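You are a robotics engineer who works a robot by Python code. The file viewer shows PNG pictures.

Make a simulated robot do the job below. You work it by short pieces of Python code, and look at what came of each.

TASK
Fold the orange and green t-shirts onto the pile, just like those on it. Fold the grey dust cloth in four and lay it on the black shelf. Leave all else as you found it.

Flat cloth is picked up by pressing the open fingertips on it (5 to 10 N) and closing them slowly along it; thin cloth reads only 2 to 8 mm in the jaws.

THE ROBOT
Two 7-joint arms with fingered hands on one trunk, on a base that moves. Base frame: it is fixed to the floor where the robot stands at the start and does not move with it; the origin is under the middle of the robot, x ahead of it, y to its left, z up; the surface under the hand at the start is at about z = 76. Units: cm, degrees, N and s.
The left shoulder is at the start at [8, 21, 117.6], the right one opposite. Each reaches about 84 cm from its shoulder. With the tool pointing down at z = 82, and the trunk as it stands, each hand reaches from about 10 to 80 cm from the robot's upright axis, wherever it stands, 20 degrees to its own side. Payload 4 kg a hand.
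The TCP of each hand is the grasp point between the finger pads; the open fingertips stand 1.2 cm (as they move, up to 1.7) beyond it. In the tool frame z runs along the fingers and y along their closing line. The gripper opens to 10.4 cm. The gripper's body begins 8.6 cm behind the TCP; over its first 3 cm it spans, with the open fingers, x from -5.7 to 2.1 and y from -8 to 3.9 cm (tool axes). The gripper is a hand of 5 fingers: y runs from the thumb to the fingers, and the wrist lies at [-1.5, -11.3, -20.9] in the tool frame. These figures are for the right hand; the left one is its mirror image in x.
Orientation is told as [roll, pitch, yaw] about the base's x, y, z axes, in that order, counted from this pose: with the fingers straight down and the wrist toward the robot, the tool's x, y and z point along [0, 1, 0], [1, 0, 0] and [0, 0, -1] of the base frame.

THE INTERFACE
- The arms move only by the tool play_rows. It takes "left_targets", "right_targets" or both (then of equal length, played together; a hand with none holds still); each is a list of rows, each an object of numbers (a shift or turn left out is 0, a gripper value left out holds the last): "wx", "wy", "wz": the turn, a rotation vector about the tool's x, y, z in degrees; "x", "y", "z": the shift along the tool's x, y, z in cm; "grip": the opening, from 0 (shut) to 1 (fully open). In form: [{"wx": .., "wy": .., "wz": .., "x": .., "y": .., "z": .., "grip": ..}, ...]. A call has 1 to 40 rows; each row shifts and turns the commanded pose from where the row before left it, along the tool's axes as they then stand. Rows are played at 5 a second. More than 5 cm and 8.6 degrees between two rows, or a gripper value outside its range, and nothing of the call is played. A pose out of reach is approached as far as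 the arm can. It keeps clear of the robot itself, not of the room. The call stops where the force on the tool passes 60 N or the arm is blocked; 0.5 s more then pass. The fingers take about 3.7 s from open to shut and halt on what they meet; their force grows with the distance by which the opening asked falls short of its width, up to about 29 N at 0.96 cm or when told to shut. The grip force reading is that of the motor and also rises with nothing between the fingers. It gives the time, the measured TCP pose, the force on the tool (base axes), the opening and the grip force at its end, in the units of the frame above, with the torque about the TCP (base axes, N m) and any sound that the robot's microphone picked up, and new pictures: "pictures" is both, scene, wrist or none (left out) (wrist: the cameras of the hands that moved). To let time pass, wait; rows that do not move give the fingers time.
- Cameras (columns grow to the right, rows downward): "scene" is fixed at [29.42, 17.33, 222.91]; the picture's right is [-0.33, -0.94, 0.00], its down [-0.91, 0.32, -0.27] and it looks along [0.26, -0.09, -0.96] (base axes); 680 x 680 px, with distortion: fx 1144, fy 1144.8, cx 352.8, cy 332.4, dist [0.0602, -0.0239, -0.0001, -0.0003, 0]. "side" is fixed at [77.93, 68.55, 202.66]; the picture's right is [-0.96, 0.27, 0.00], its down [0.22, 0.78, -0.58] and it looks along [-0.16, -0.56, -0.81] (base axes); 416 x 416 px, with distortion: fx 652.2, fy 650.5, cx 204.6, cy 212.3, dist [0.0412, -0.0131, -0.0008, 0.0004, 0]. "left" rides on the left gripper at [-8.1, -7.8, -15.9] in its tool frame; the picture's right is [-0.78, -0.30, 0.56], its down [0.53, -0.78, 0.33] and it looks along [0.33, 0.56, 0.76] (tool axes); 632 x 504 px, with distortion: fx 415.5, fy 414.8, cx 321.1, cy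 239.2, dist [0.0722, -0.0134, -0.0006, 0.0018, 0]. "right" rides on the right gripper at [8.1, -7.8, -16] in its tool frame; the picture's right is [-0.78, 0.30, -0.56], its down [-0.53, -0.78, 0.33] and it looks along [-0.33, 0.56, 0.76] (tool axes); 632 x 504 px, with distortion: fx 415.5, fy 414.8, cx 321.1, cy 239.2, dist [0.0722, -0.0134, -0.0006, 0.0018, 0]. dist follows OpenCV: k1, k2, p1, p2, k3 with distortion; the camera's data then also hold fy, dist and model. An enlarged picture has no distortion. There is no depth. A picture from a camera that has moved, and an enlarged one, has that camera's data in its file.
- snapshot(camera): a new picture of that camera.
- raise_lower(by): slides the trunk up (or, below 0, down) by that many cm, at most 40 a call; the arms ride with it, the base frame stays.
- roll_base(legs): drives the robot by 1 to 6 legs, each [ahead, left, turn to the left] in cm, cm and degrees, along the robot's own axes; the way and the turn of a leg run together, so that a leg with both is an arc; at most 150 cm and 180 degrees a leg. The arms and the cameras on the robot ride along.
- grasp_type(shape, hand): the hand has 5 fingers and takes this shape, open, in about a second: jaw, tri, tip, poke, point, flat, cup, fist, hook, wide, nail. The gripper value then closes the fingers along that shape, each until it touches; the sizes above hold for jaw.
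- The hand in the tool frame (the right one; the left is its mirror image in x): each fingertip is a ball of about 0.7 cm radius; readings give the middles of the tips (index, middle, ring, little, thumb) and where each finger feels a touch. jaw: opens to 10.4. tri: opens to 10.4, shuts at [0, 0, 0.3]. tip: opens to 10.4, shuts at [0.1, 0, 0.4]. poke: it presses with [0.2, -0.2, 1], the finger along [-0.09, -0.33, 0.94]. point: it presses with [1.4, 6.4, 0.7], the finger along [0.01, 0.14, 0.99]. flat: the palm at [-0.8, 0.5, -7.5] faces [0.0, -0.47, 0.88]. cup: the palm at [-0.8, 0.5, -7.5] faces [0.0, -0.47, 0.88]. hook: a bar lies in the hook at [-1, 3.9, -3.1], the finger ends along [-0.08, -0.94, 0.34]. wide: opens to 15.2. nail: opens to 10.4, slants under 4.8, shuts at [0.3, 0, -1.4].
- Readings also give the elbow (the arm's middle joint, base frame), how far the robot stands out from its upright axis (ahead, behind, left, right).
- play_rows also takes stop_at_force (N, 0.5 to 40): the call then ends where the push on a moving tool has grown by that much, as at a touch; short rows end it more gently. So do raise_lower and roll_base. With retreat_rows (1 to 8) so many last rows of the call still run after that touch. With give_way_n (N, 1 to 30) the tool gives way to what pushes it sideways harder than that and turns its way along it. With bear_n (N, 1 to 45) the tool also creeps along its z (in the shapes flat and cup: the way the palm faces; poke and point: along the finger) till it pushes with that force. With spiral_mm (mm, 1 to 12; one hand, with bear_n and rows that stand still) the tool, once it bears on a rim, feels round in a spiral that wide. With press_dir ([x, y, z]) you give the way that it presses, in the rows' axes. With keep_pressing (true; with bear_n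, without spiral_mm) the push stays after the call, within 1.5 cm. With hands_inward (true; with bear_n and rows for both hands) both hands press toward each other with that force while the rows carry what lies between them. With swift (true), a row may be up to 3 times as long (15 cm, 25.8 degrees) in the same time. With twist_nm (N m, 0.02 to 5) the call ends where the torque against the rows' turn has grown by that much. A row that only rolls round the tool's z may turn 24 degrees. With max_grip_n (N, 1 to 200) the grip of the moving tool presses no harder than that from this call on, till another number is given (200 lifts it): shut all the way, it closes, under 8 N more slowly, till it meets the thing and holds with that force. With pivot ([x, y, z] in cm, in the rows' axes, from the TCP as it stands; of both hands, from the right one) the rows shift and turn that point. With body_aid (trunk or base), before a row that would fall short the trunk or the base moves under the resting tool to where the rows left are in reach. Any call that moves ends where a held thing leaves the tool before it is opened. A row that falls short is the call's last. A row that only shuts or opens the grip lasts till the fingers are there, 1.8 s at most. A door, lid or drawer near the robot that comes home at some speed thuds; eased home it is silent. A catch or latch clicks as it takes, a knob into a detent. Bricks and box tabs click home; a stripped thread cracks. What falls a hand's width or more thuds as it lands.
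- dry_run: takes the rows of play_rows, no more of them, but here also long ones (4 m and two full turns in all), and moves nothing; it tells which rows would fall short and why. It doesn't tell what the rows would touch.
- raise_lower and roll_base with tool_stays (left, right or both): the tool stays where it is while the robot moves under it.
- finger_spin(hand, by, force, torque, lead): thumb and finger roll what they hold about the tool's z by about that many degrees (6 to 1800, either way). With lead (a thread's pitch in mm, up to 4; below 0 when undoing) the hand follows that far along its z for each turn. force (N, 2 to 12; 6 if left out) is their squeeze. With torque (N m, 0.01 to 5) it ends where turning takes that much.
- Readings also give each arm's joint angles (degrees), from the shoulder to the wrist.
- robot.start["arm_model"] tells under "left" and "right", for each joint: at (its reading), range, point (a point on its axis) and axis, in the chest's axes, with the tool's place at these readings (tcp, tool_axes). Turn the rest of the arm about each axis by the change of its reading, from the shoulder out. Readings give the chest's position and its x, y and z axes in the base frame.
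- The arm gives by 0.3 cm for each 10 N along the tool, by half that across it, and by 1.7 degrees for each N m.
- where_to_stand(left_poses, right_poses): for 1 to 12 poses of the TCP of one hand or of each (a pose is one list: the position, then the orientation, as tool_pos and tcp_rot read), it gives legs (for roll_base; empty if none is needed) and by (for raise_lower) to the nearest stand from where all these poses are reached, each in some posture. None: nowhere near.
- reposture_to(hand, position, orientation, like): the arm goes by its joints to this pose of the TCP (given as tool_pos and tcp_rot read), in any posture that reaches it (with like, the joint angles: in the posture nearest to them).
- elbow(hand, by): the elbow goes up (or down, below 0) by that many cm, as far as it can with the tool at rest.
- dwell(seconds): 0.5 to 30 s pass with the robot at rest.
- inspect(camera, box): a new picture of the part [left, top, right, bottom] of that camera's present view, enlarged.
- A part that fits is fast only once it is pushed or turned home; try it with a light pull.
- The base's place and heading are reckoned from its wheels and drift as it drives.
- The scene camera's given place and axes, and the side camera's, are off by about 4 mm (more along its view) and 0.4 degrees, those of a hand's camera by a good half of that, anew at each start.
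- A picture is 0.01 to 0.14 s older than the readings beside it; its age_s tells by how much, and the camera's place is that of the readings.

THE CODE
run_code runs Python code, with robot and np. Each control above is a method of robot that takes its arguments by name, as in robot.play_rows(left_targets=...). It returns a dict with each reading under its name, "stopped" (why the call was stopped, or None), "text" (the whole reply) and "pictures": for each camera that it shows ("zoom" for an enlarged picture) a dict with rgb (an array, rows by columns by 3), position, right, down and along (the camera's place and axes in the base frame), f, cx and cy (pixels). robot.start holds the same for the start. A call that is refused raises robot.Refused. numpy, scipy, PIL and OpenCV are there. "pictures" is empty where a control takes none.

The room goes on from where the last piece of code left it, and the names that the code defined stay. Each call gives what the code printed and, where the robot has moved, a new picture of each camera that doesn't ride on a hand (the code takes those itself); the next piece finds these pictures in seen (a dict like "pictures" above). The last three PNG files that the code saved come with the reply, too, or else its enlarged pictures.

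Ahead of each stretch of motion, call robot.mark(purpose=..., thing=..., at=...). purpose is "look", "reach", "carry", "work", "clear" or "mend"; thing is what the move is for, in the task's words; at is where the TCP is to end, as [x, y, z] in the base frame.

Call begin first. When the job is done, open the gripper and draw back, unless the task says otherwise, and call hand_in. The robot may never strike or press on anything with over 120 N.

Request:
begin()

```text
The code runs in /workdir/runs/start0.
time_s: 0.0
left_tool_pos: [53.41, 23.47, 127.48]
left_tcp_rot: [0.0, 0.1, 0.0]
left_contact_force: [0.0, 0.0, 0.0]
left_torque: [0.0, 0.0, 0.0]
left_grip_width: 10.37
left_finger_force: 0.1
left_shape: jaw
left_fingertips: [[-0.53, 5.79, 0.29], [1.08, 5.9, 0.3], [2.84, 5.94, -0.02], [4.22, 5.68, -1.94], [-0.06, -5.94, 0.15]]
left_joint angles: [34.4, 105.0, -35.5, 72.9, 62.2, -115.5, 27.1]
left_elbow: [31.6, 38.6, 123.8]
right_tool_pos: [58.75, -14.59, 128.71]
right_tcp_rot: [0.0, 0.0, 0.0]
right_contact_force: [0.0, 0.0, 0.0]
right_torque: [0.0, 0.0, 0.0]
right_grip_width: 10.37
right_finger_force: 0.0
right_shape: jaw
right_fingertips: [[0.66, 5.81, 0.32], [-1.13, 5.85, 0.34], [-2.76, 5.94, 0.01], [-4.39, 5.7, -1.89], [-0.01, -5.85, 0.19]]
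right_joint angles: [-29.1, 108.0, 37.3, 57.3, -56.9, -109.2, -18.3]
right_elbow: [32.8, -5.8, 125.4]
trunk travel left (down, up): [-55.1, 28.9]
robot x, y, heading: [0.09, -0.0, 0.0]
stands out: [66.0, 27.0, 46.0, 30.0]
chest position: [0.37, 0.1, 117.58]
chest axes: [[1.0, 0.0, -0.0032], [0.0, 1.0, -0.0009], [0.0032, 0.0009, 1.0]]
at 0 s; pictures: scene, side
```

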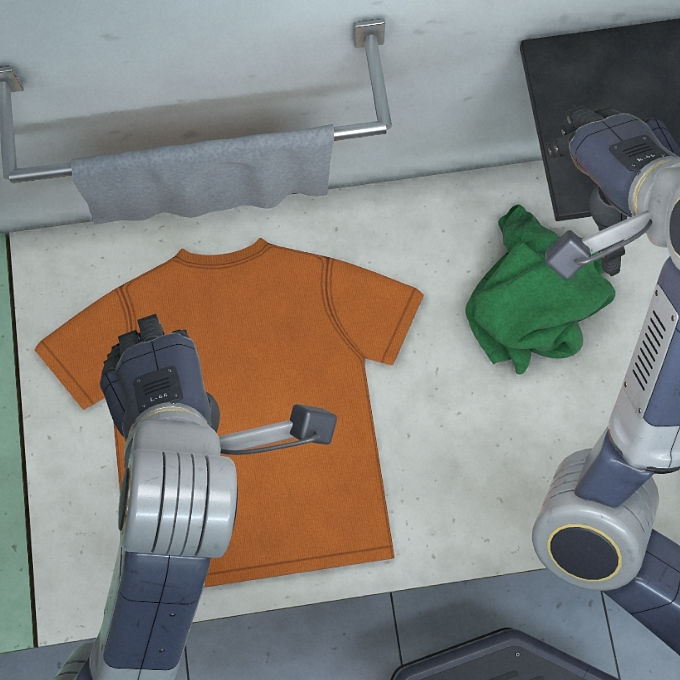

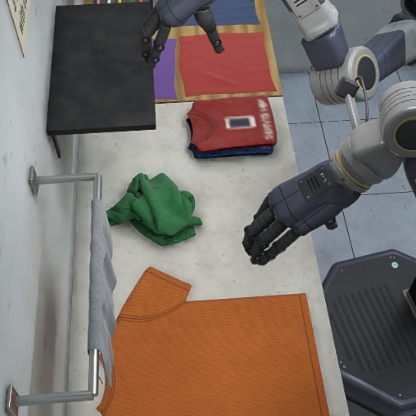

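```python
import numpy as np, cv2
from PIL import Image
print(robot.start.keys())
for k,v in robot.start['pictures'].items():
    print(k, {a:(b if a!='rgb' else b.shape) for a,b in v.items()})
print(robot.start['arm_model'])
def save(p,name,scale=1):
    im=Image.fromarray(p['rgb'] if isinstance(p,dict) else p)
    if scale!=1: im=im.resize((int(im.width*scale),int(im.height*scale)),Image.LANCZOS)
    im.save(name)
r=robot.inspect(camera='side',box=[170,80,300,180]); print(r['text']); save(r['pictures']['zoom'],'a.png'); zpile=r['pictures']['zoom']
l=robot.snapshot(camera='left'); save(l['pictures']['left'],'b.png'); pl0=l['pictures']['left']
rr=robot.snapshot(camera='right'); save(rr['pictures']['right'],'c.png'); pr0=rr['pictures']['right']
print({a:(b if a!='rgb' else b.shape) for a,b in pl0.items()})
```

```text
dict_keys(['stopped', 'text', 'time_s', 'left_tool_pos', 'left_tcp_rot', 'left_contact_force', 'left_torque', 'left_grip_width', 'left_finger_force', 'left_shape', 'left_fingertips', 'left_joint angles', 'left_elbow', 'right_tool_pos', 'right_tcp_rot', 'right_contact_force', 'right_torque', 'right_grip_width', 'right_finger_force', 'right_shape', 'right_fingertips', 'right_joint angles', 'right_elbow', 'trunk travel left (down, up)', 'robot x, y, heading', 'stands out', 'chest position', 'chest axes', 'pictures', 'arm_model'])
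scene {'position': array([ 29.42,  17.33, 222.91]), 'right': array([-0.3329, -0.943 ,  0.    ]), 'down': array([-0.9072,  0.3203, -0.2727]), 'along': array([ 0.2571, -0.0908, -0.9621]), 'f': 1144.0, 'cx': 352.8, 'cy': 332.4, 'fy': 1144.8, 'dist': array([ 0.0602, -0.0239, -0.0001, -0.0003,  0.    ]), 'model': 'radial', 'age_s': 0.046, 'rgb': (680, 680, 3)}
right {'position': array([ 51.05,  -6.58, 144.73]), 'right': array([ 0.295 , -0.7766,  0.5566]), 'down': array([-0.7781, -0.5334, -0.3317]), 'along': array([ 0.5545, -0.3353, -0.7616]), 'f': 415.5, 'cx': 321.1, 'cy': 239.2, 'fy': 414.8, 'dist': array([ 0.0722, -0.0134, -0.0006,  0.0018,  0.    ]), 'model': 'radial', 'age_s': 0.029, 'rgb': (504, 632, 3)}
left {'position': array([ 45.65,  15.39, 143.33]), 'right': array([-0.2983, -0.7755, -0.5563]), 'down': array([-0.7773,  0.5358, -0.33  ]), 'along': array([ 0.5541,  0.3339, -0.7626]), 'f': 415.5, 'cx': 321.1, 'cy': 239.2, 'fy': 414.8, 'dist': array([ 0.0722, -0.0134, -0.0006,  0.0018,  0.    ]), 'model': 'radial', 'age_s': 0.028, 'rgb': (504, 632, 3)}
side {'position': array([ 77.93,  68.55, 202.66]), 'right': array([-0.9639,  0.2664,  0.    ]), 'down': array([ 0.2164,  0.7827, -0.5835]), 'along': array([-0.1555, -0.5624, -0.8121]), 'f': 652.2, 'cx': 204.6, 'cy': 212.3, 'fy': 650.5, 'dist': array([ 0.0412, -0.0131, -0.0008,  0.0004,  0.    ]), 'model': 'radial', 'age_s': 0.02, 'rgb': (416, 416, 3)}
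{'left': {'at': [34.37, 104.99, -35.47, 72.9, 62.22, -115.52, 27.06], 'range': [[-107.0, 107.0], [-66.0, 124.0], [-147.0, 147.0], [2.0, 147.0], [-164.0, 164.0], [-115.0, 115.0], [-172.0, 172.0]], 'point': [[7.6, 20.89, 7.05], [7.63, 20.9, 0.05], [14.79, 25.8, 2.41], [31.22, 38.45, 6.33], [33.42, 33.1, 14.25], [41.15, 24.7, 31.15], [45.39, 24.72, 25.58]], 'axis': [[-0.0032, -0.0009, 1.0], [0.5646, -0.8254, 0.0011], [-0.7965, -0.5451, -0.2616], [0.5854, -0.587, -0.5592], [-0.3788, 0.4118, -0.8288], [-0.3613, -0.8903, -0.2771], [-0.6057, -0.0019, 0.7957]], 'slides': [False, False, False, False, False, False, False], 'tcp': [52.6, 23.25, 10.29], 'tool_axes': [[-0.0007, 1.0, 0.0018], [1.0, 0.0007, 0.0049], [0.0049, 0.0018, -1.0]]}, 'right': {'at': [-29.09, 108.03, 37.26, 57.31, -56.94, -109.21, -18.26], 'range': [[-107.0, 107.0], [-66.0, 124.0], [-147.0, 147.0], [2.0, 147.0], [-164.0, 164.0], [-115.0, 115.0], [-172.0, 172.0]], 'point': [[7.6, -21.11, 7.02], [7.63, -21.1, 0.02], [15.1, -16.94, 2.83], [32.37, -5.94, 7.88], [35.98, -10.27, 15.9], [46.44, -16.33, 32.34], [50.69, -16.33, 26.78]], 'axis': [[0.0032, 0.0009, -1.0], [0.4861, -0.8739, 0.0008], [0.83, 0.462, 0.3126], [0.5525, -0.604, -0.5744], [0.5127, -0.297, 0.8055], [-0.2493, -0.9493, -0.1914], [0.6071, 0.0008, -0.7946]], 'slides': [False, False, False, False, False, False, False], 'tcp': [57.93, -14.81, 11.49], 'tool_axes': [[0.0004, 1.0, 0.0012], [1.0, -0.0004, 0.0066], [0.0066, 0.0012, -1.0]]}}
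3.20 times; it has an f, cx and cy of its own
{'position': array([ 45.65,  15.39, 143.33]), 'right': array([-0.2983, -0.7755, -0.5563]), 'down': array([-0.7773,  0.5358, -0.33  ]), 'along': array([ 0.5541,  0.3339, -0.7626]), 'f': 415.5, 'cx': 321.1, 'cy': 239.2, 'fy': 414.8, 'dist': array([ 0.0722, -0.0134, -0.0006,  0.0018,  0.    ]), 'model': 'radial', 'age_s': 0.028, 'rgb': (504, 632, 3)}
at 0 s; pictures: a.png, b.png, c.png
```

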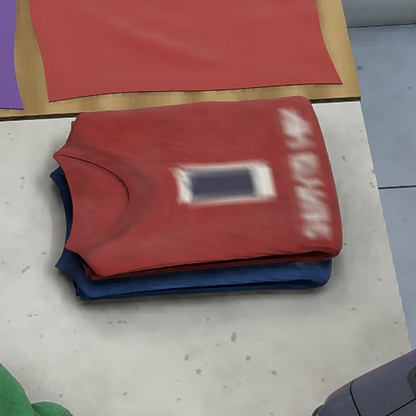

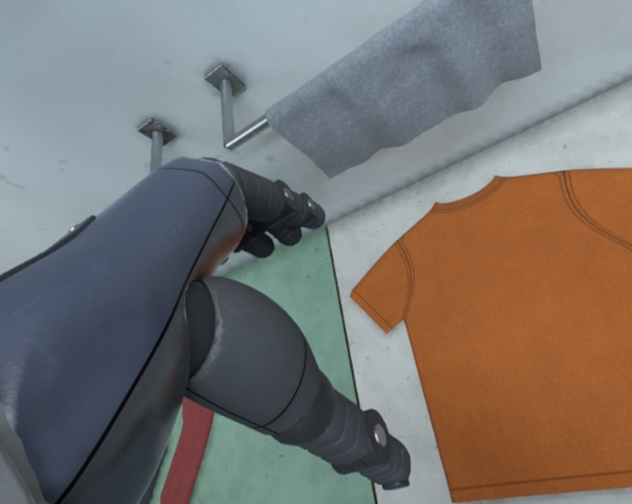

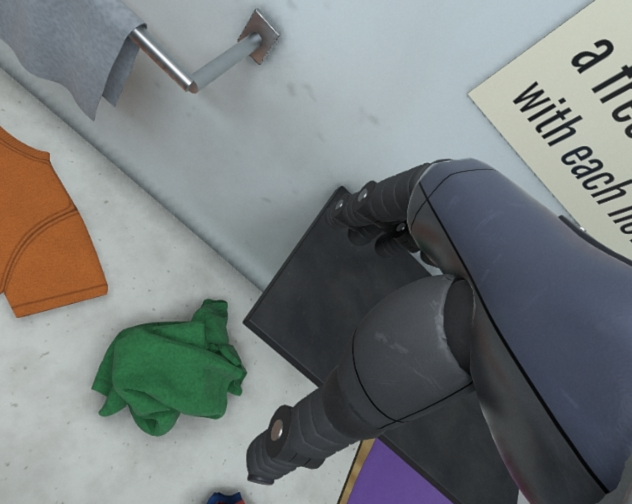

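```python
def K(p): return np.array([[p['f'],0,p['cx']],[0,p.get('fy',p['f']),p['cy']],[0,0,1.]])
def Rm(p): return np.array([p['right'],p['down'],p['along']],float)
def D(p):
    d=p.get('dist',None)
    return np.zeros(5) if d is None else np.array(d,float)
def proj(p,X):
    X=np.atleast_2d(np.array(X,float)); c=(X-np.array(p['position']))@Rm(p).T
    x=c[:,0]/c[:,2]; y=c[:,1]/c[:,2]; k1,k2,p1,p2,k3=D(p); r2=x*x+y*y
    s=1+k1*r2+k2*r2*r2+k3*r2**3
    xd=x*s+2*p1*x*y+p2*(r2+2*x*x); yd=y*s+p1*(r2+2*y*y)+2*p2*x*y
    u=np.c_[p['f']*xd+p['cx'],p.get('fy',p['f'])*yd+p['cy']]
    u[(c[:,2]<=0)|(r2>2.0)]=-1000
    return u
def ray(p,uv):
    n=cv2.undistortPoints(np.array(uv,float).reshape(-1,1,2),K(p),D(p)).reshape(-1,2)
    d=np.c_[n,np.ones(len(n))]@Rm(p); return d/np.linalg.norm(d,axis=1)[:,None]
def onz(p,uv,z):
    d=ray(p,uv); o=np.array(p['position']); t=(z-o[2])/d[:,2]; return o+d*t[:,None]
def tri(*obs):
    A=np.zeros((3,3)); b=np.zeros(3); L=[]
    for p,uv in obs:
        d=ray(p,[uv])[0]; M=np.eye(3)-np.outer(d,d); A+=M; b+=M@np.array(p['position']); L.append((M,np.array(p['position'])))
    X=np.linalg.solve(A,b); return X.round(2),[round(float(np.linalg.norm(M@(X-o))),2) for M,o in L]
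S0=robot.start['pictures']['scene']; D0=robot.start['pictures']['side']
np.set_printoptions(precision=2,suppress=True,linewidth=150)
print('table back',onz(S0,[(8,232),(540,160)],76)); print('front',onz(S0,[(37,647),(540,570)],76))
print('front side',onz(D0,[(283,97),(345,416)],76))
# shirt
for nm,a,b,c,d in [('R sleeve top',(423,294),(149,266),None,(107,293)),('R sleeve bot',(393,365),(191,286),None,(17,317)),('R hem',(394,558),(305,293),None,None),('L sleeve top',(35,349),None,(350,295),None),('L sleeve bot',(84,409),None,(387,333),None),('collar L',(182,249),None,(436,203),None),('collar R',(261,238),None,(497,176),(49,153))]:
    obs=[(p,uv) for p,uv in zip((S0,D0,pl0,pr0),(a,b,c,d)) if uv]
    print(nm,tri(*obs))
print('rail R corner',tri((S0,(386,127)),(D0,(98,177)),(pr0,(191,87))))
print('rail L corner',tri((S0,(9,176)),(D0,(93,396)),(pl0,(229,145))))
print('mount R',tri((S0,(369,33)),(D0,(34,181)),(pr0,(259,38))))
print('shelf front-left',tri((S0,(556,219)),(D0,(156,127)),))
print('shelf back-left',tri((S0,(521,41)),(D0,(48,132)),(pr0,(339,186))))
print('shelf front-left',tri((S0,(556,219)),(D0,(156,127)),(pr0,(244,322))))
```

```text
table back [[ 97.67  42.98  76.  ]
 [ 83.49 -29.36  76.  ]]
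front [[43.74 53.41 76.  ]
 [31.62 -8.39 76.  ]]
front side [[ 22.66 -50.95  76.  ]
 [ 40.41  35.23  76.  ]]
R sleeve top (array([69.95, -7.04, 77.76]), [0.18, 0.08, 0.14])
R sleeve bot (array([62.26,  0.09, 77.38]), [0.11, 0.17, 0.1])
R hem (array([38.9 ,  8.56, 77.8 ]), [0.08, 0.08])
L sleeve top (array([81.29, 44.43, 73.39]), [0.17, 0.17])
L sleeve bot (array([71.1 , 40.52, 73.2 ]), [0.25, 0.25])
collar L (array([89.31, 21.51, 71.54]), [0.08, 0.08])
collar R (array([85.12, 10.73, 76.02]), [0.34, 0.57, 0.26])
rail R corner (array([ 76.99,  -3.13, 116.46]), [0.19, 0.16, 0.08])
rail L corner (array([ 84.39,  34.18, 116.02]), [0.42, 0.27, 0.24])
mount R (array([ 87.52,  -5.11, 116.47]), [0.25, 0.19, 0.12])
shelf front-left (array([ 63.95, -17.44, 110.39]), [0.11, 0.11])
shelf back-left (array([ 84.19, -21.53, 110.44]), [0.38, 0.21, 0.2])
shelf front-left (array([ 63.92, -17.56, 110.24]), [0.16, 0.1, 0.1])
at 0 s; pictures: none, as the robot has not moved
```

```python
TH=np.radians(-11.1)
U=np.array([np.cos(TH),np.sin(TH),0]); V=np.array([-np.sin(TH),np.cos(TH),0]); Z=np.array([0,0,1.])
def W(u,v,z): return U*u+V*v+Z*z
def T(X):
    X=np.array(X,float); return np.stack([X@U,X@V,X[...,2]],-1)
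def ortho(p,z=76.5,ur=(25,95),vr=(-55,70),s=8,grid=True,step=10):
    us=np.arange(ur[1],ur[0],-1/s); vs=np.arange(vr[1],vr[0],-1/s)
    uu,vv=np.meshgrid(us,vs,indexing='ij')
    X=uu.reshape(-1,1)*U+vv.reshape(-1,1)*V+Z*z
    m=proj(p,X).reshape(len(us),len(vs),2).astype(np.float32)
    im=cv2.remap(np.ascontiguousarray(p['rgb']),m[...,0],m[...,1],cv2.INTER_CUBIC)
    if grid:
        ov=im.copy()
        for u in range(int(np.ceil(ur[0]/step)*step),int(ur[1])+1,step):
            y=int(round((ur[1]-u)*s)); cv2.line(ov,(0,y),(im.shape[1],y),(0,255,255),1)
        for v in range(int(np.ceil(vr[0]/step)*step),int(vr[1])+1,step):
            x=int(round((vr[1]-v)*s)); cv2.line(ov,(x,0),(x,im.shape[0]),(0,255,255),1)
        im=cv2.addWeighted(im,0.7,ov,0.3,0)
        for u in range(int(np.ceil(ur[0]/step)*step),int(ur[1])+1,step):
            y=int(round((ur[1]-u)*s)); cv2.putText(im,str(u),(2,y-2),0,0.45,(255,255,0),1)
        for v in range(int(np.ceil(vr[0]/step)*step),int(vr[1])+1,step):
            x=int(round((vr[1]-v)*s)); cv2.putText(im,str(v),(x+2,12),0,0.45,(255,255,0),1)
    return im
save(ortho(S0),'a.png'); save(ortho(D0,vr=(-75,50)),'b.png')
r=robot.inspect(camera='side',box=[180,90,285,170]); zpile=r['pictures']['zoom']; save(zpile,'c.png',2.2)
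```

```text
at 0 s; pictures: a.png, b.png, c.png
```

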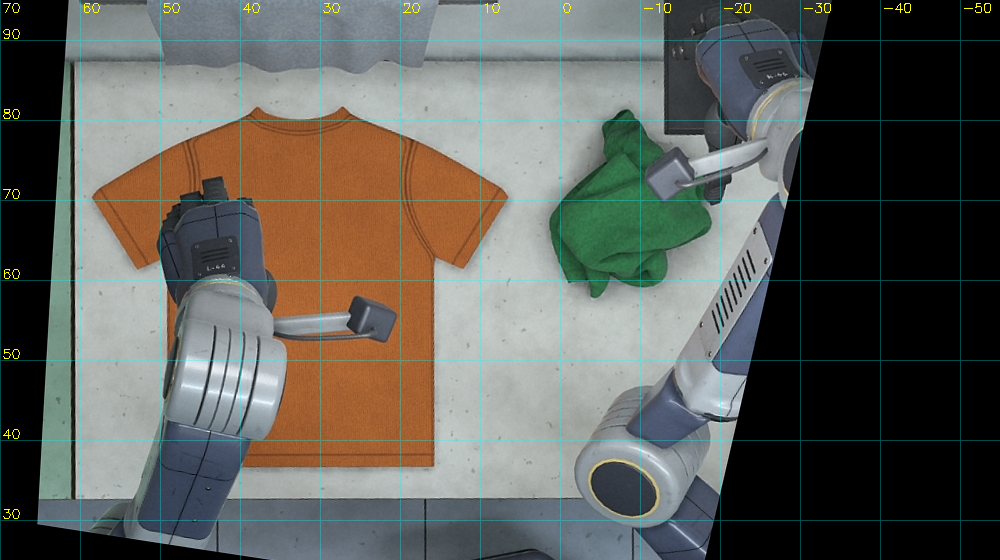

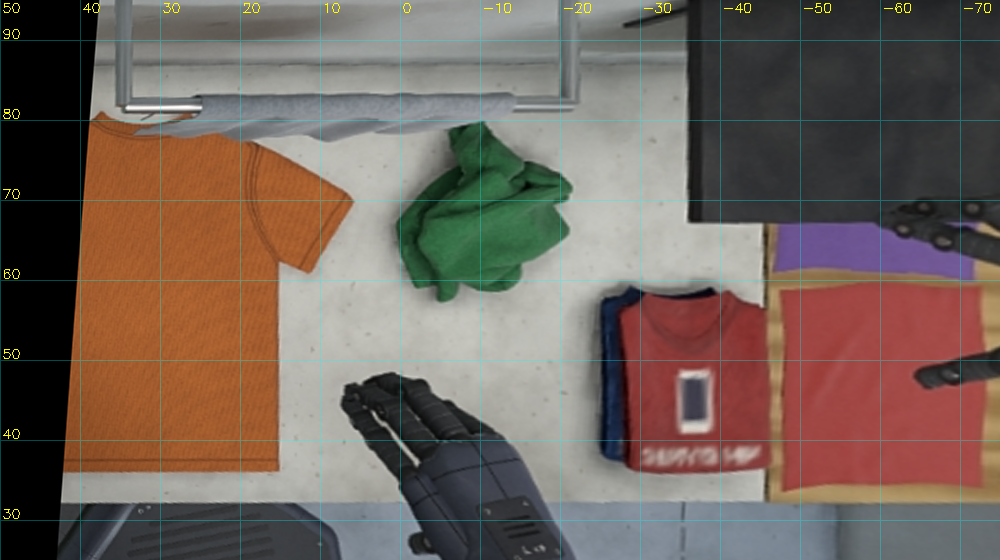

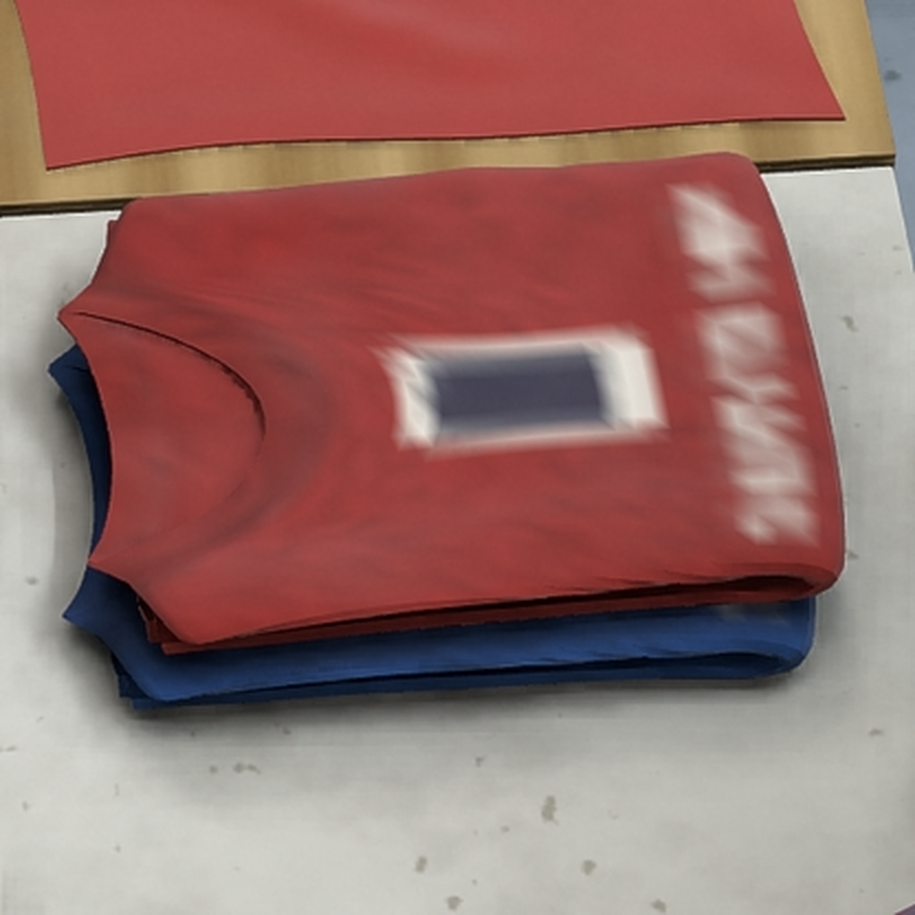

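```python
import time
r=robot.inspect(camera='scene',box=[450,195,630,385]); zg1=r['pictures']['zoom']; save(zg1,'a.png',1.4)
r=robot.inspect(camera='side',box=[100,160,210,255]); zg2=r['pictures']['zoom']; save(zg2,'b.png',2)
r=robot.inspect(camera='side',box=[180,120,250,170]); z1=r['pictures']['zoom']
r=robot.inspect(camera='side',box=[220,120,290,170]); z2=r['pictures']['zoom']
print(z1['rgb'].shape,z2['rgb'].shape)
save(np.hstack([z1['rgb'],z2['rgb']]),'c.png',1.8)
```

```text
(416, 416, 3) (416, 416, 3)
at 0 s; pictures: a.png, b.png, c.png
```

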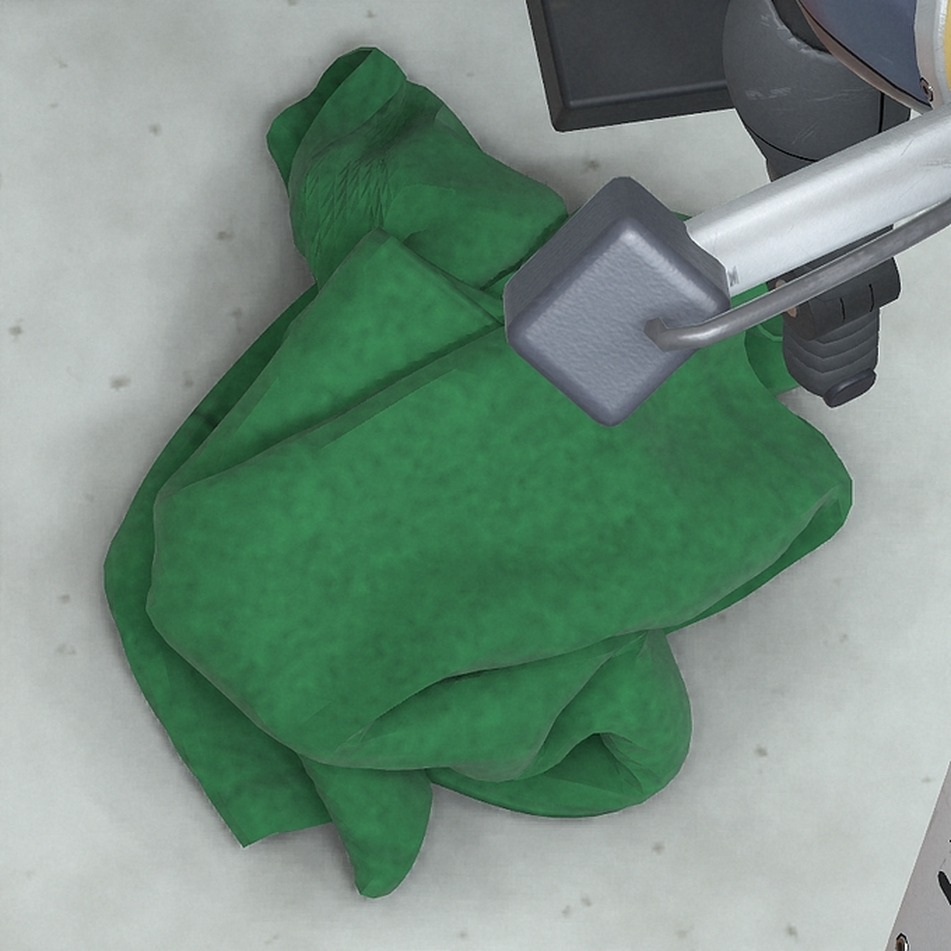

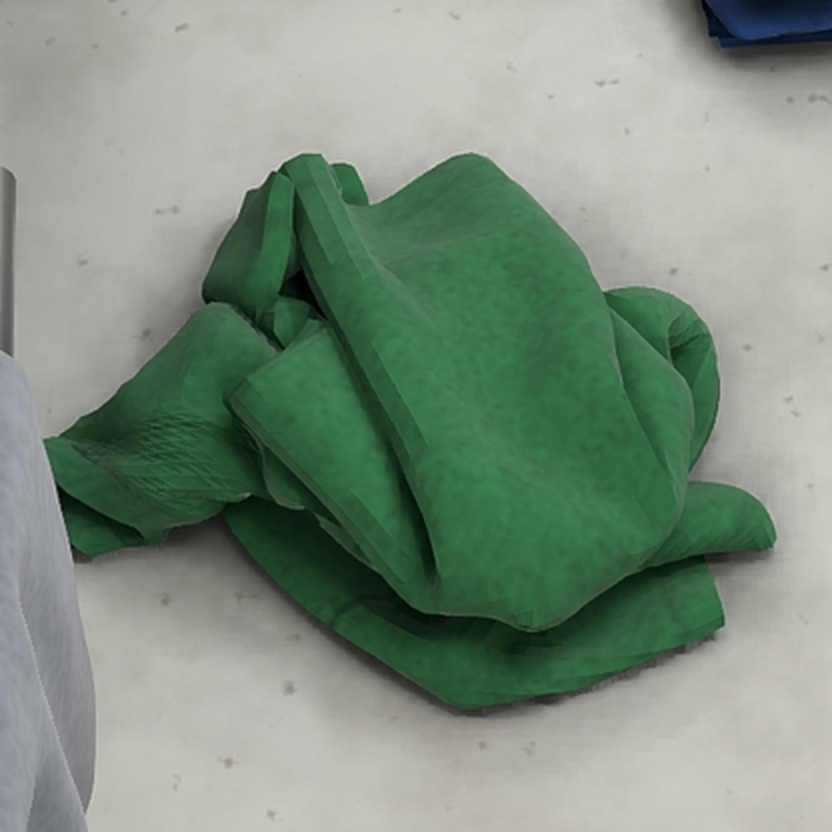

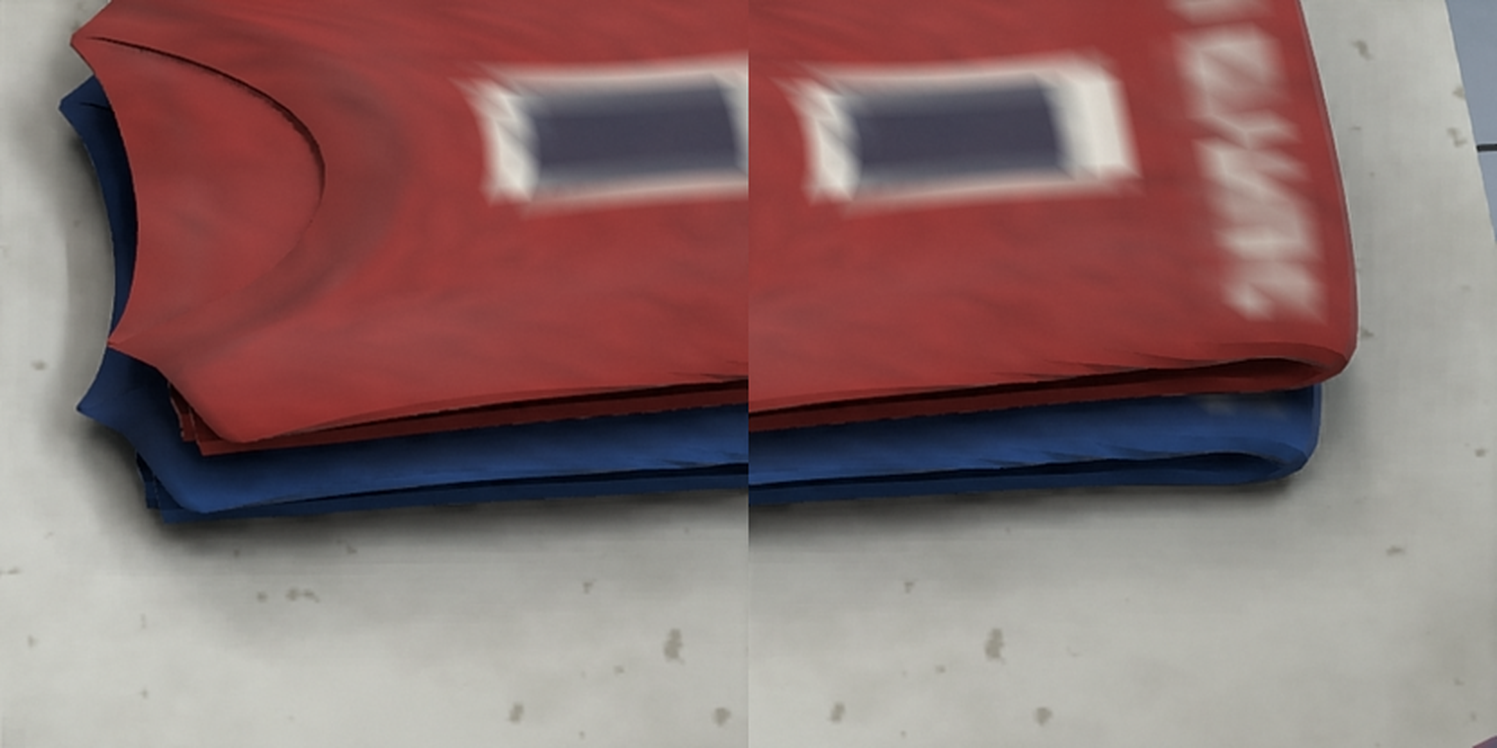

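```python
r=robot.inspect(camera='scene',box=[150,215,300,300]); save(r['pictures']['zoom'],'a.png')
r=robot.inspect(camera='right',box=[0,0,200,160]); save(r['pictures']['zoom'],'b.png')
r=robot.inspect(camera='side',box=[296,230,416,416]); save(r['pictures']['zoom'],'c.png',2)
from scipy.spatial.transform import Rotation as Rot
R0=np.array([[0,1,0],[1,0,0],[0,0,-1.]]).T
def Rrpy(rpy): return Rot.from_euler('xyz',rpy,degrees=True).as_matrix()@R0
def rpyR(R): return Rot.from_matrix(R@R0.T).as_euler('xyz',degrees=True)
AM=robot.start['arm_model']
def fk(h,q):
    m=AM[h]; R=np.eye(3); t=np.zeros(3); pts=[]; axs=[]
    for i in range(7):
        a=np.array(m['axis'][i]); p=np.array(m['point'][i])
        pts.append(R@p+t); axs.append(R@a)
        Ri=Rot.from_rotvec(a/np.linalg.norm(a)*np.radians(q[i]-m['at'][i])).as_matrix()
        t=t+R@(p-Ri@p); R=R@Ri
    return R@np.array(m['tcp'])+t, R@np.array(m['tool_axes']).T, np.array(pts), np.array(axs)
for h in ('left','right'):
    p,R,pts,ax=fk(h,[0,0,0,2,0,0,0]); print(h,p,R,pts,sep='\n')
print(T(onz(S0,[(505,628),(393,672),(615,679)],25)))
print(T(onz(D0,[(325,273),(333,262),(395,246),(345,390)],25)))
```

```text
left
[  6.24  19.47 -83.5 ]
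[[ 0.    0.82 -0.57]
 [ 1.    0.    0.  ]
 [ 0.   -0.57 -0.82]]
[[  7.6   20.89   7.05]
 [  7.63  20.9    0.05]
 [  7.67  20.9   -8.94]
 [  5.73  20.92 -29.96]
 [  8.1   20.93 -39.47]
 [  8.87  20.94 -59.85]
 [  9.13  20.96 -66.85]]
right
[  6.23 -19.53 -83.55]
[[ 0.    0.82 -0.57]
 [ 1.    0.    0.  ]
 [ 0.   -0.57 -0.82]]
[[  7.6  -21.11   7.02]
 [  7.63 -21.1    0.02]
 [  7.66 -21.09  -8.98]
 [  5.72 -21.07 -29.98]
 [  8.08 -21.07 -39.49]
 [  8.86 -21.05 -59.89]
 [  9.13 -21.05 -66.88]]
[[ 26.67  -3.17  25.  ]
 [ 22.44  16.4   25.  ]
 [ 16.21 -19.55  25.  ]]
[[ 17.69 -18.69  25.  ]
 [ 14.42 -22.49  25.  ]
 [ -6.57 -26.97  25.  ]
 [ 19.14  19.09  25.  ]]
at 0 s; pictures: a.png, b.png, c.png
```

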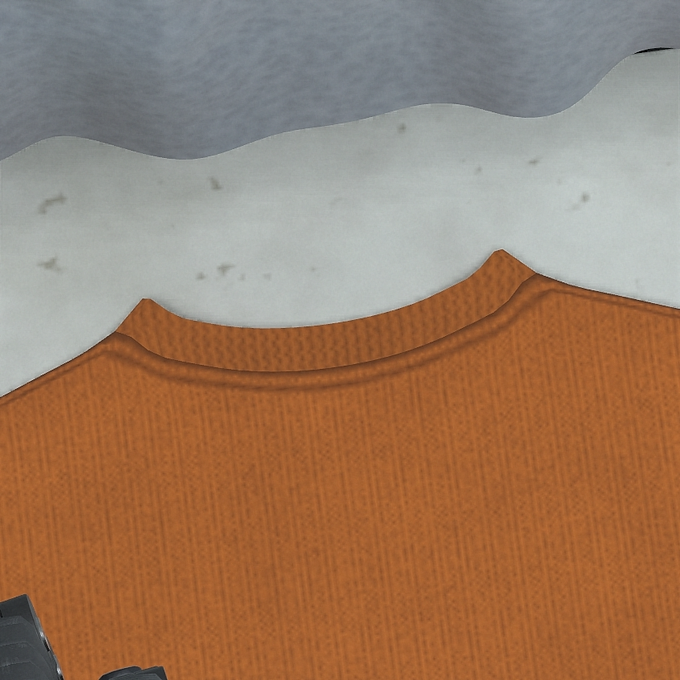

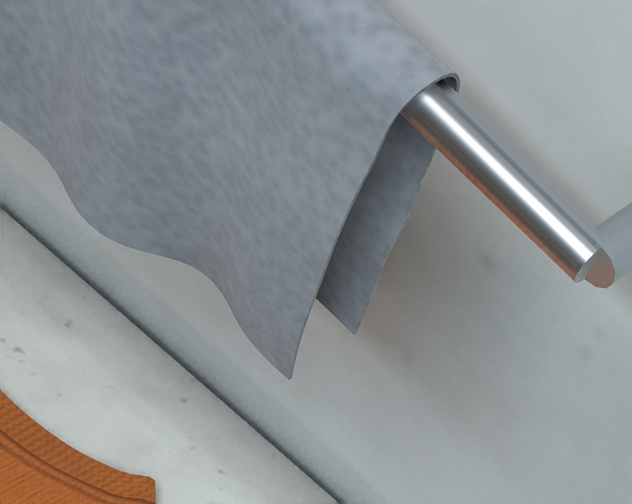

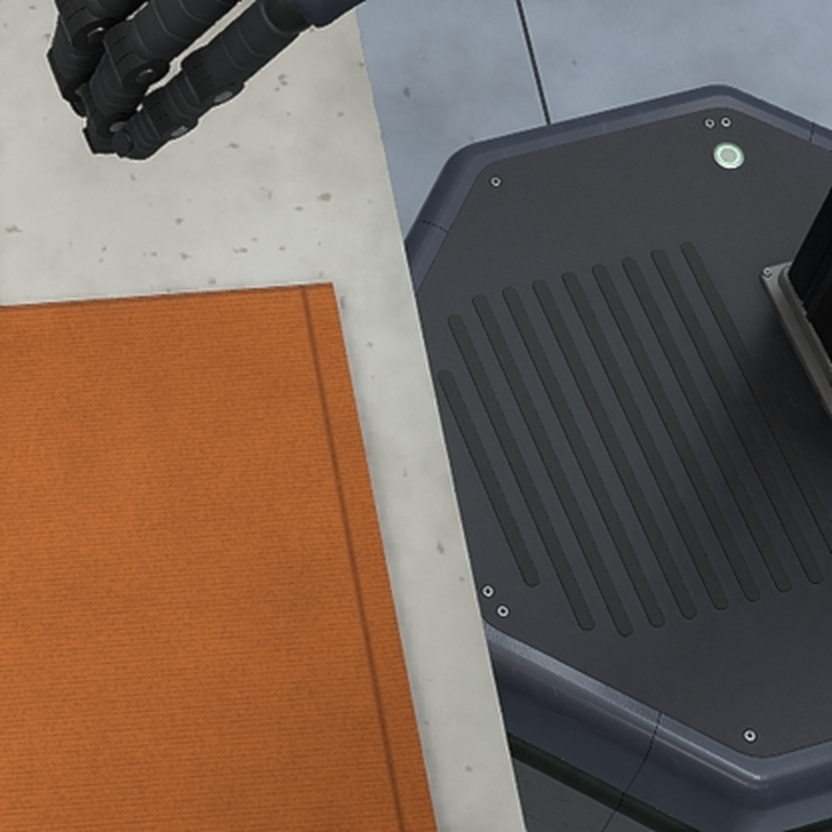

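```python
from scipy.optimize import least_squares
from scipy.spatial.transform import Slerp
from scipy.interpolate import PchipInterpolator
RT=np.array([U,V,Z]).T   # table -> base
def ori(yaw=0,tu=0,tv=0,pitch=0,roll=0):
    """table-frame orientation. pitch>0 / roll: about the tool's own x / y; tu,tv: the wrist end leans to +u / +v (deg)"""
    R=Rot.from_euler('z',yaw,degrees=True).as_matrix()@R0@Rot.from_euler('xy',[pitch,roll],degrees=True).as_matrix()
    R=Rot.from_rotvec(np.radians([-tv,tu,0])).as_matrix()@R
    return RT@R
def ik(h,p,R,chest,head,q0=None,n=12,seed=0):
    Rc=Rot.from_euler('z',head,degrees=True).as_matrix()
    pl=Rc.T@(p-chest); Rl=Rc.T@R
    rg=np.array(AM[h]['range']); rng=np.random.default_rng(seed); out=[]
    def res(q):
        a,b,_,_=fk(h,q); return np.r_[a-pl,30*Rot.from_matrix(b@Rl.T).as_rotvec(),0.002*(q-qq)]
    for i in range(n):
        qq=np.clip(np.array(q0 if (q0 is not None and i==0) else rng.uniform(rg[:,0]*.7,rg[:,1]*.7)),rg[:,0]+1.01,rg[:,1]-1.01)
        s=least_squares(res,qq,bounds=(rg[:,0]+1,rg[:,1]-1),max_nfev=60)
        e=np.linalg.norm(s.fun[:6]); el=Rc@fk(h,s.x)[2][3]+chest
        out.append((round(e,2),s.x.round(0),T(el).round(0)))
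    out.sort(key=lambda o:o[0]); return out
def wrist(h,p,R): return p+R@np.array([-1.5 if h=='right' else 1.5,-11.3,-20.9])
def reach(h,p,R,bu,bv,bz):
    sh=W(bu+8,bv+(21 if h=='left' else -21),bz); return round(float(np.linalg.norm(wrist(h,p,R)-sh)),1)
for bz in (117.6,110):
  for nm,h,p,R in [('sl0','right',W(69,11,77.5),ori(90,tu=-12)),('sl1','right',W(69,37,78.5),ori(90,tu=-12,tv=20)),('sl1b','right',W(69,37,78.5),ori(80,tu=-15)),('sh','right',W(77,27,78),ori(20))]:
    print(bz,nm,reach(h,p,R,4.5,32.5,bz))
print(robot.where_to_stand(right_poses=[list(W(69,11,77.5))+list(rpyR(ori(90,tu=-12))),list(W(69,37,78.5))+list(rpyR(ori(90,tu=-12)))],left_poses=[list(W(39,18,77.5))+list(rpyR(ori(-90))),list(W(39,30,78.5))+list(rpyR(ori(-90)))]))
import inspect as _i
print([m for m in dir(robot) if not m.startswith('_')])
```

```text
117.6 sl0 58.2
117.6 sl1 59.8
117.6 sl1b 55.9
117.6 sh 58.4
110 sl0 56.1
110 sl1 58.3
110 sl1b 53.8
110 sh 56.4
{'stopped': None, 'text': 'legs: [[22.5, 15.0, 0.0]]\nby: 0.0', 'legs': [[22.5, 15.0, 0.0]], 'by': 0.0, 'pictures': {}}
['Refused', 'start']
at 0 s; pictures: scene, side
```

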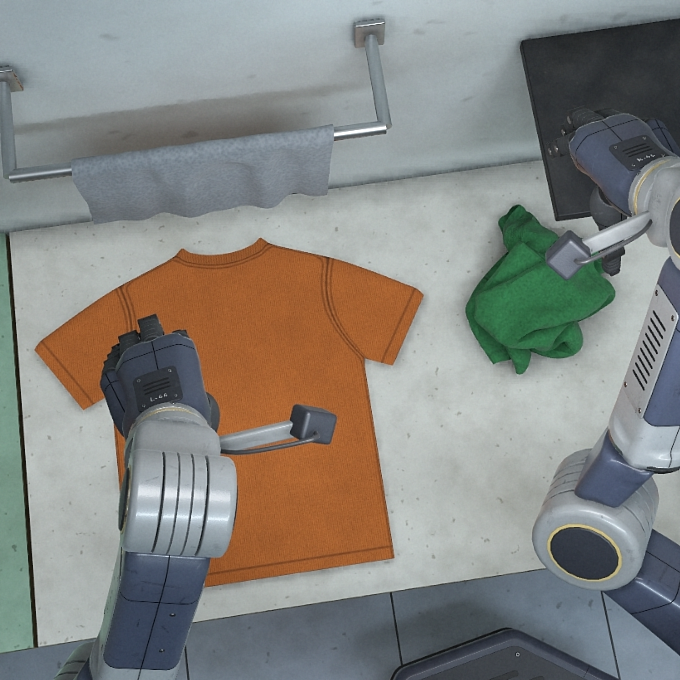

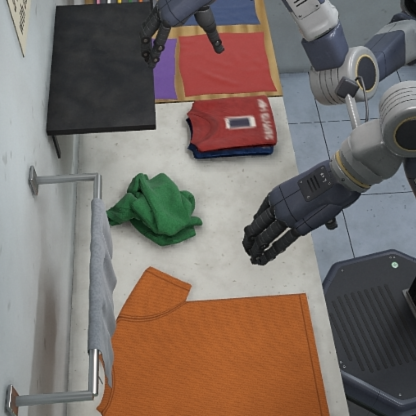

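```python
r=robot.inspect(camera='scene',box=[0,480,340,680]); a=r['pictures']['zoom']['rgb']
r=robot.inspect(camera='scene',box=[340,480,680,680]); b=r['pictures']['zoom']['rgb']
save(np.clip(np.hstack([a,b])*1.3,0,255).astype(np.uint8),'a.png')
r=robot.inspect(camera='side',box=[230,0,416,186]); save(r['pictures']['zoom'],'b.png',2)
r=robot.inspect(camera='side',box=[0,0,186,186]); save(r['pictures']['zoom'],'c.png',2)
```

```text
at 0 s; pictures: a.png, b.png, c.png
```

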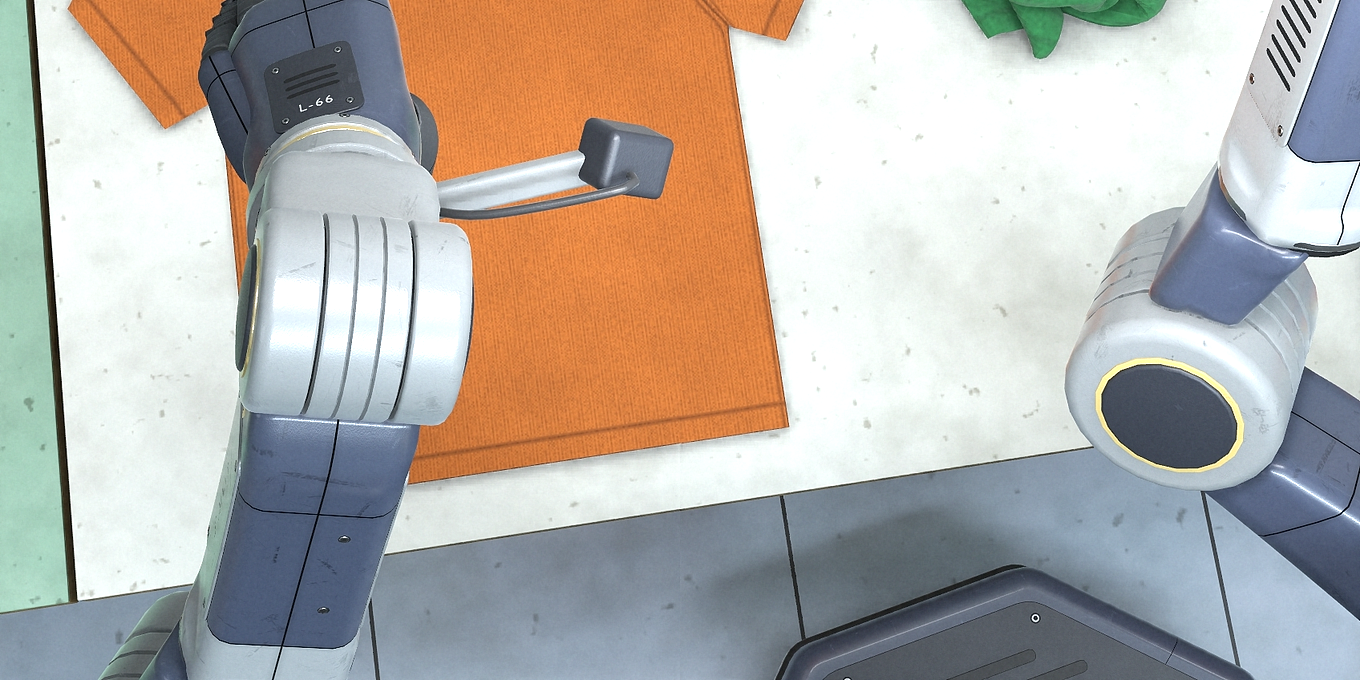

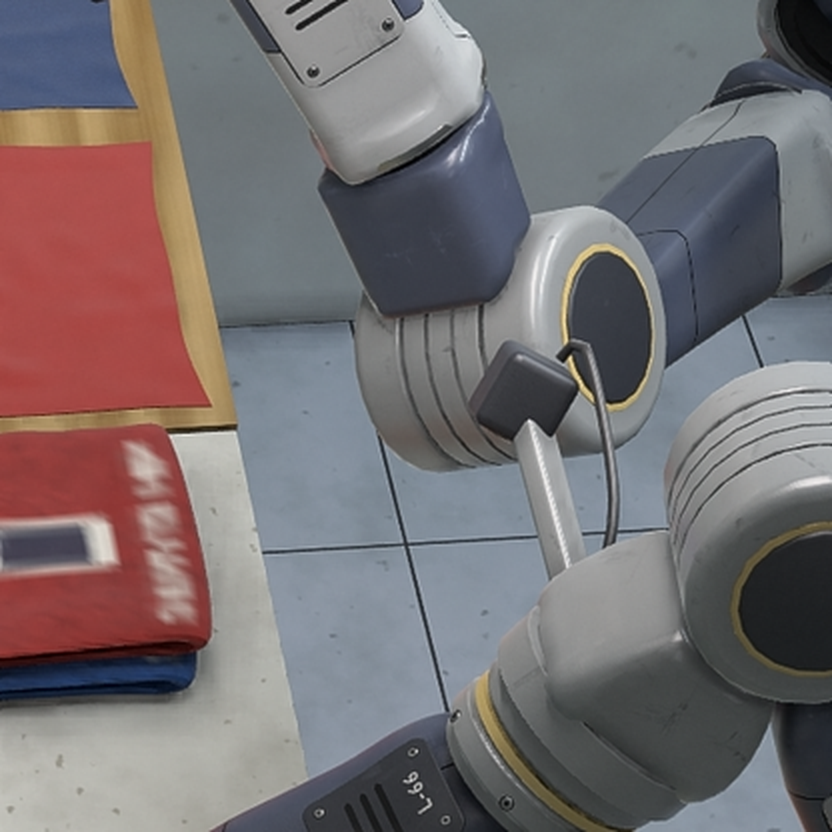

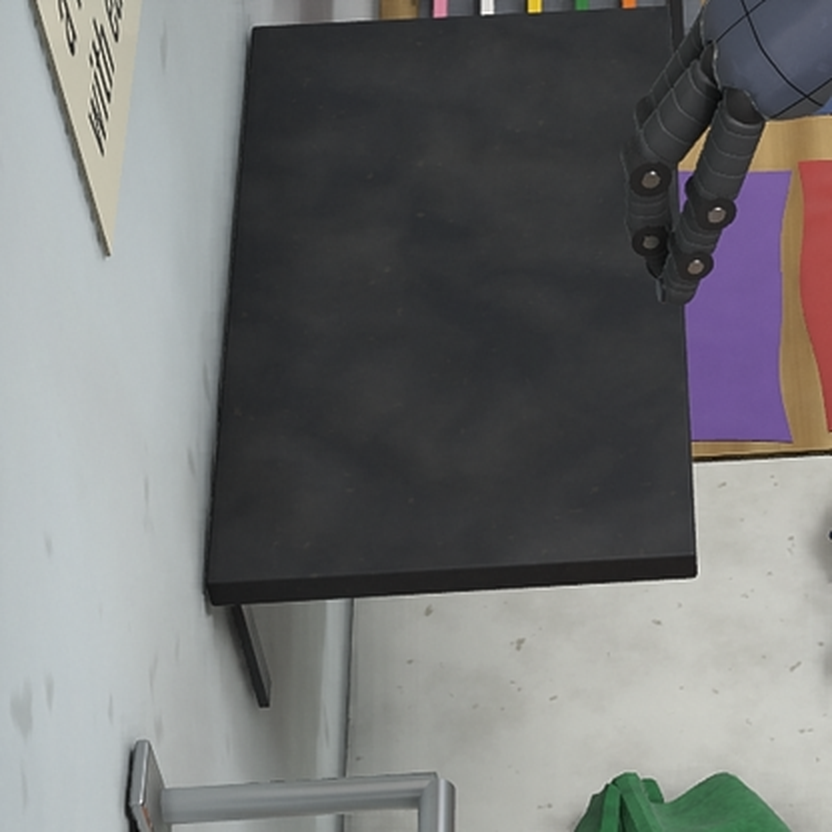

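```python
ST=dict(robot.start)
def upd(r):
    for k,v in r.items():
        if k not in('pictures',): ST[k]=v
    return r
def cur(h): return np.array(ST[h+'_tool_pos'],float), Rrpy(ST[h+'_tcp_rot'])
def sample(h,wps,ts,n,start=None,ease=True):
    """wps: list of (pos_base,R); ts: their times in (0,1]; gives n poses"""
    p0,Rs=start if start is not None else cur(h)
    P=np.array([p0]+[w[0] for w in wps]); tt=np.r_[0,ts]
    Rl=[Rs]
    for w in wps: Rl.append(w[1] if w[1] is not None else Rl[-1])
    s=np.arange(1,n+1)/n
    if ease: s=0.55*s+0.45*(0.5-0.5*np.cos(np.pi*s))
    s=np.clip(s,0,1)
    if len(P)>2:
        from scipy.interpolate import Akima1DInterpolator
        Ps=PchipInterpolator(tt,P,axis=0)(s)
    else: Ps=P[0]+(P[1]-P[0])*s[:,None]
    return list(zip(Ps,Slerp(tt,Rot.from_matrix(Rl))(s).as_matrix()))
def torows(h,poses,start=None,grips=None):
    p,R=start if start is not None else cur(h); rows=[]
    for i,(q,Q) in enumerate(poses):
        d=R.T@(q-p); w=np.degrees(Rot.from_matrix(R.T@Q).as_rotvec())
        row=dict(x=float(d[0]),y=float(d[1]),z=float(d[2]),wx=float(w[0]),wy=float(w[1]),wz=float(w[2]))
        if grips is not None and i in grips: row['grip']=float(grips[i])
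        rows.append(row); p,R=q,Q
    return rows
def plan(L=None,Rr=None,ts=None,vmax=3.5,wmax=7.5,gl=None,gr=None,nmin=2,ease=True,starts=None):
    H={h:w for h,w in(('left',L),('right',Rr)) if w is not None}; starts=starts or {}
    m=len(next(iter(H.values())))
    if ts is None:
        seg=np.zeros(m)
        for h,w in H.items():
            p,R=starts.get(h) or cur(h)
            for i,(q,Q) in enumerate(w):
                Q=R if Q is None else Q
                seg[i]=max(seg[i],np.linalg.norm(q-p)/vmax,np.degrees(Rot.from_matrix(R.T@Q).magnitude())/wmax,1e-3); p,R=q,Q
        ts=np.cumsum(seg)/seg.sum(); ts[-1]=1
    for n in range(nmin,200):
        out={}; ok=True; PS={}
        for h,w in H.items():
            g=gl if h=='left' else gr
            if g is not None and not isinstance(g,dict): g={0:g}
            if g is not None: g={min(n-1,int(round(k*(n-1)))):x for k,x in g.items()}
            PS[h]=sample(h,w,ts,n,starts.get(h),ease)
            rows=torows(h,PS[h],starts.get(h),g); out[h+'_targets']=rows
            for r in rows:
                if np.linalg.norm([r['x'],r['y'],r['z']])>vmax or np.linalg.norm([r['wx'],r['wy'],r['wz']])>wmax: ok=False
        if ok:
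            global LASTP; LASTP=PS
            return out
def show(r=None,hs=('left','right')):
    if r is not None: print('stopped:',r.get('stopped'),'t',r.get('time_s'))
    for h in hs:
        p,R=cur(h); Rt=RT.T@R
        print(h,'uvz',T(p),'y',Rt[:,1],'z',Rt[:,2],'F',ST[h+'_contact_force'],'w',ST[h+'_grip_width'],'gf',ST[h+'_finger_force'],'elb',T(ST[h+'_elbow']).round(0),'q',np.round(ST[h+'_joint angles']))
def play(pl,**kw):
    n=len(next(iter(pl.values()))); k=int(np.ceil(n/40)); sz=int(np.ceil(n/k))
    for i in range(0,n,sz):
        r=upd(robot.play_rows(**{a:b[i:i+sz] for a,b in pl.items()},**kw))
        if r['stopped']: break
    show(r,[a.split('_')[0] for a in pl]); return r
def dry(pl):
    n=len(next(iter(pl.values())))
    if n>40:
        print('rows',n,'(merged in pairs)')
        q={}
        for a,b in pl.items():
            h=a.split('_')[0]; ps=LASTP[h]; idx=np.unique(np.linspace(0,n-1,40).round().astype(int))
            q[a]=torows(h,[ps[i] for i in idx])
        pl=q
    r=robot.dry_run(**pl); print(n,'rows:',r['text']); return r
def mark(purpose,thing,at): robot.mark(purpose=purpose,thing=thing,at=[round(float(x),1) for x in at])
def B(yaw,**k): return RT.T@ori(yaw,**k)
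pl=plan(L=[(np.array([30,5,92.]),B(-75))],Rr=[(np.array([46,-20,100.]),B(75,tu=-8))],gl=0.4,gr=0.4)
dry(pl);
```

```text
17 rows: every row is in reach
left fingertips at the last pose, as now bent (base frame): [[30.9, -0.9, 91.7], [32.5, -0.5, 91.6], [34.2, -0.2, 92.0], [35.6, 0.5, 93.9], [28.4, 10.6, 91.8]]
right fingertips at the last pose, as now bent (base frame): [[46.8, -14.4, 99.9], [48.5, -14.7, 100.0], [50.1, -15.1, 100.6], [51.2, -15.7, 102.7], [44.4, -25.8, 99.6]]
at 0 s; pictures: scene, side
```

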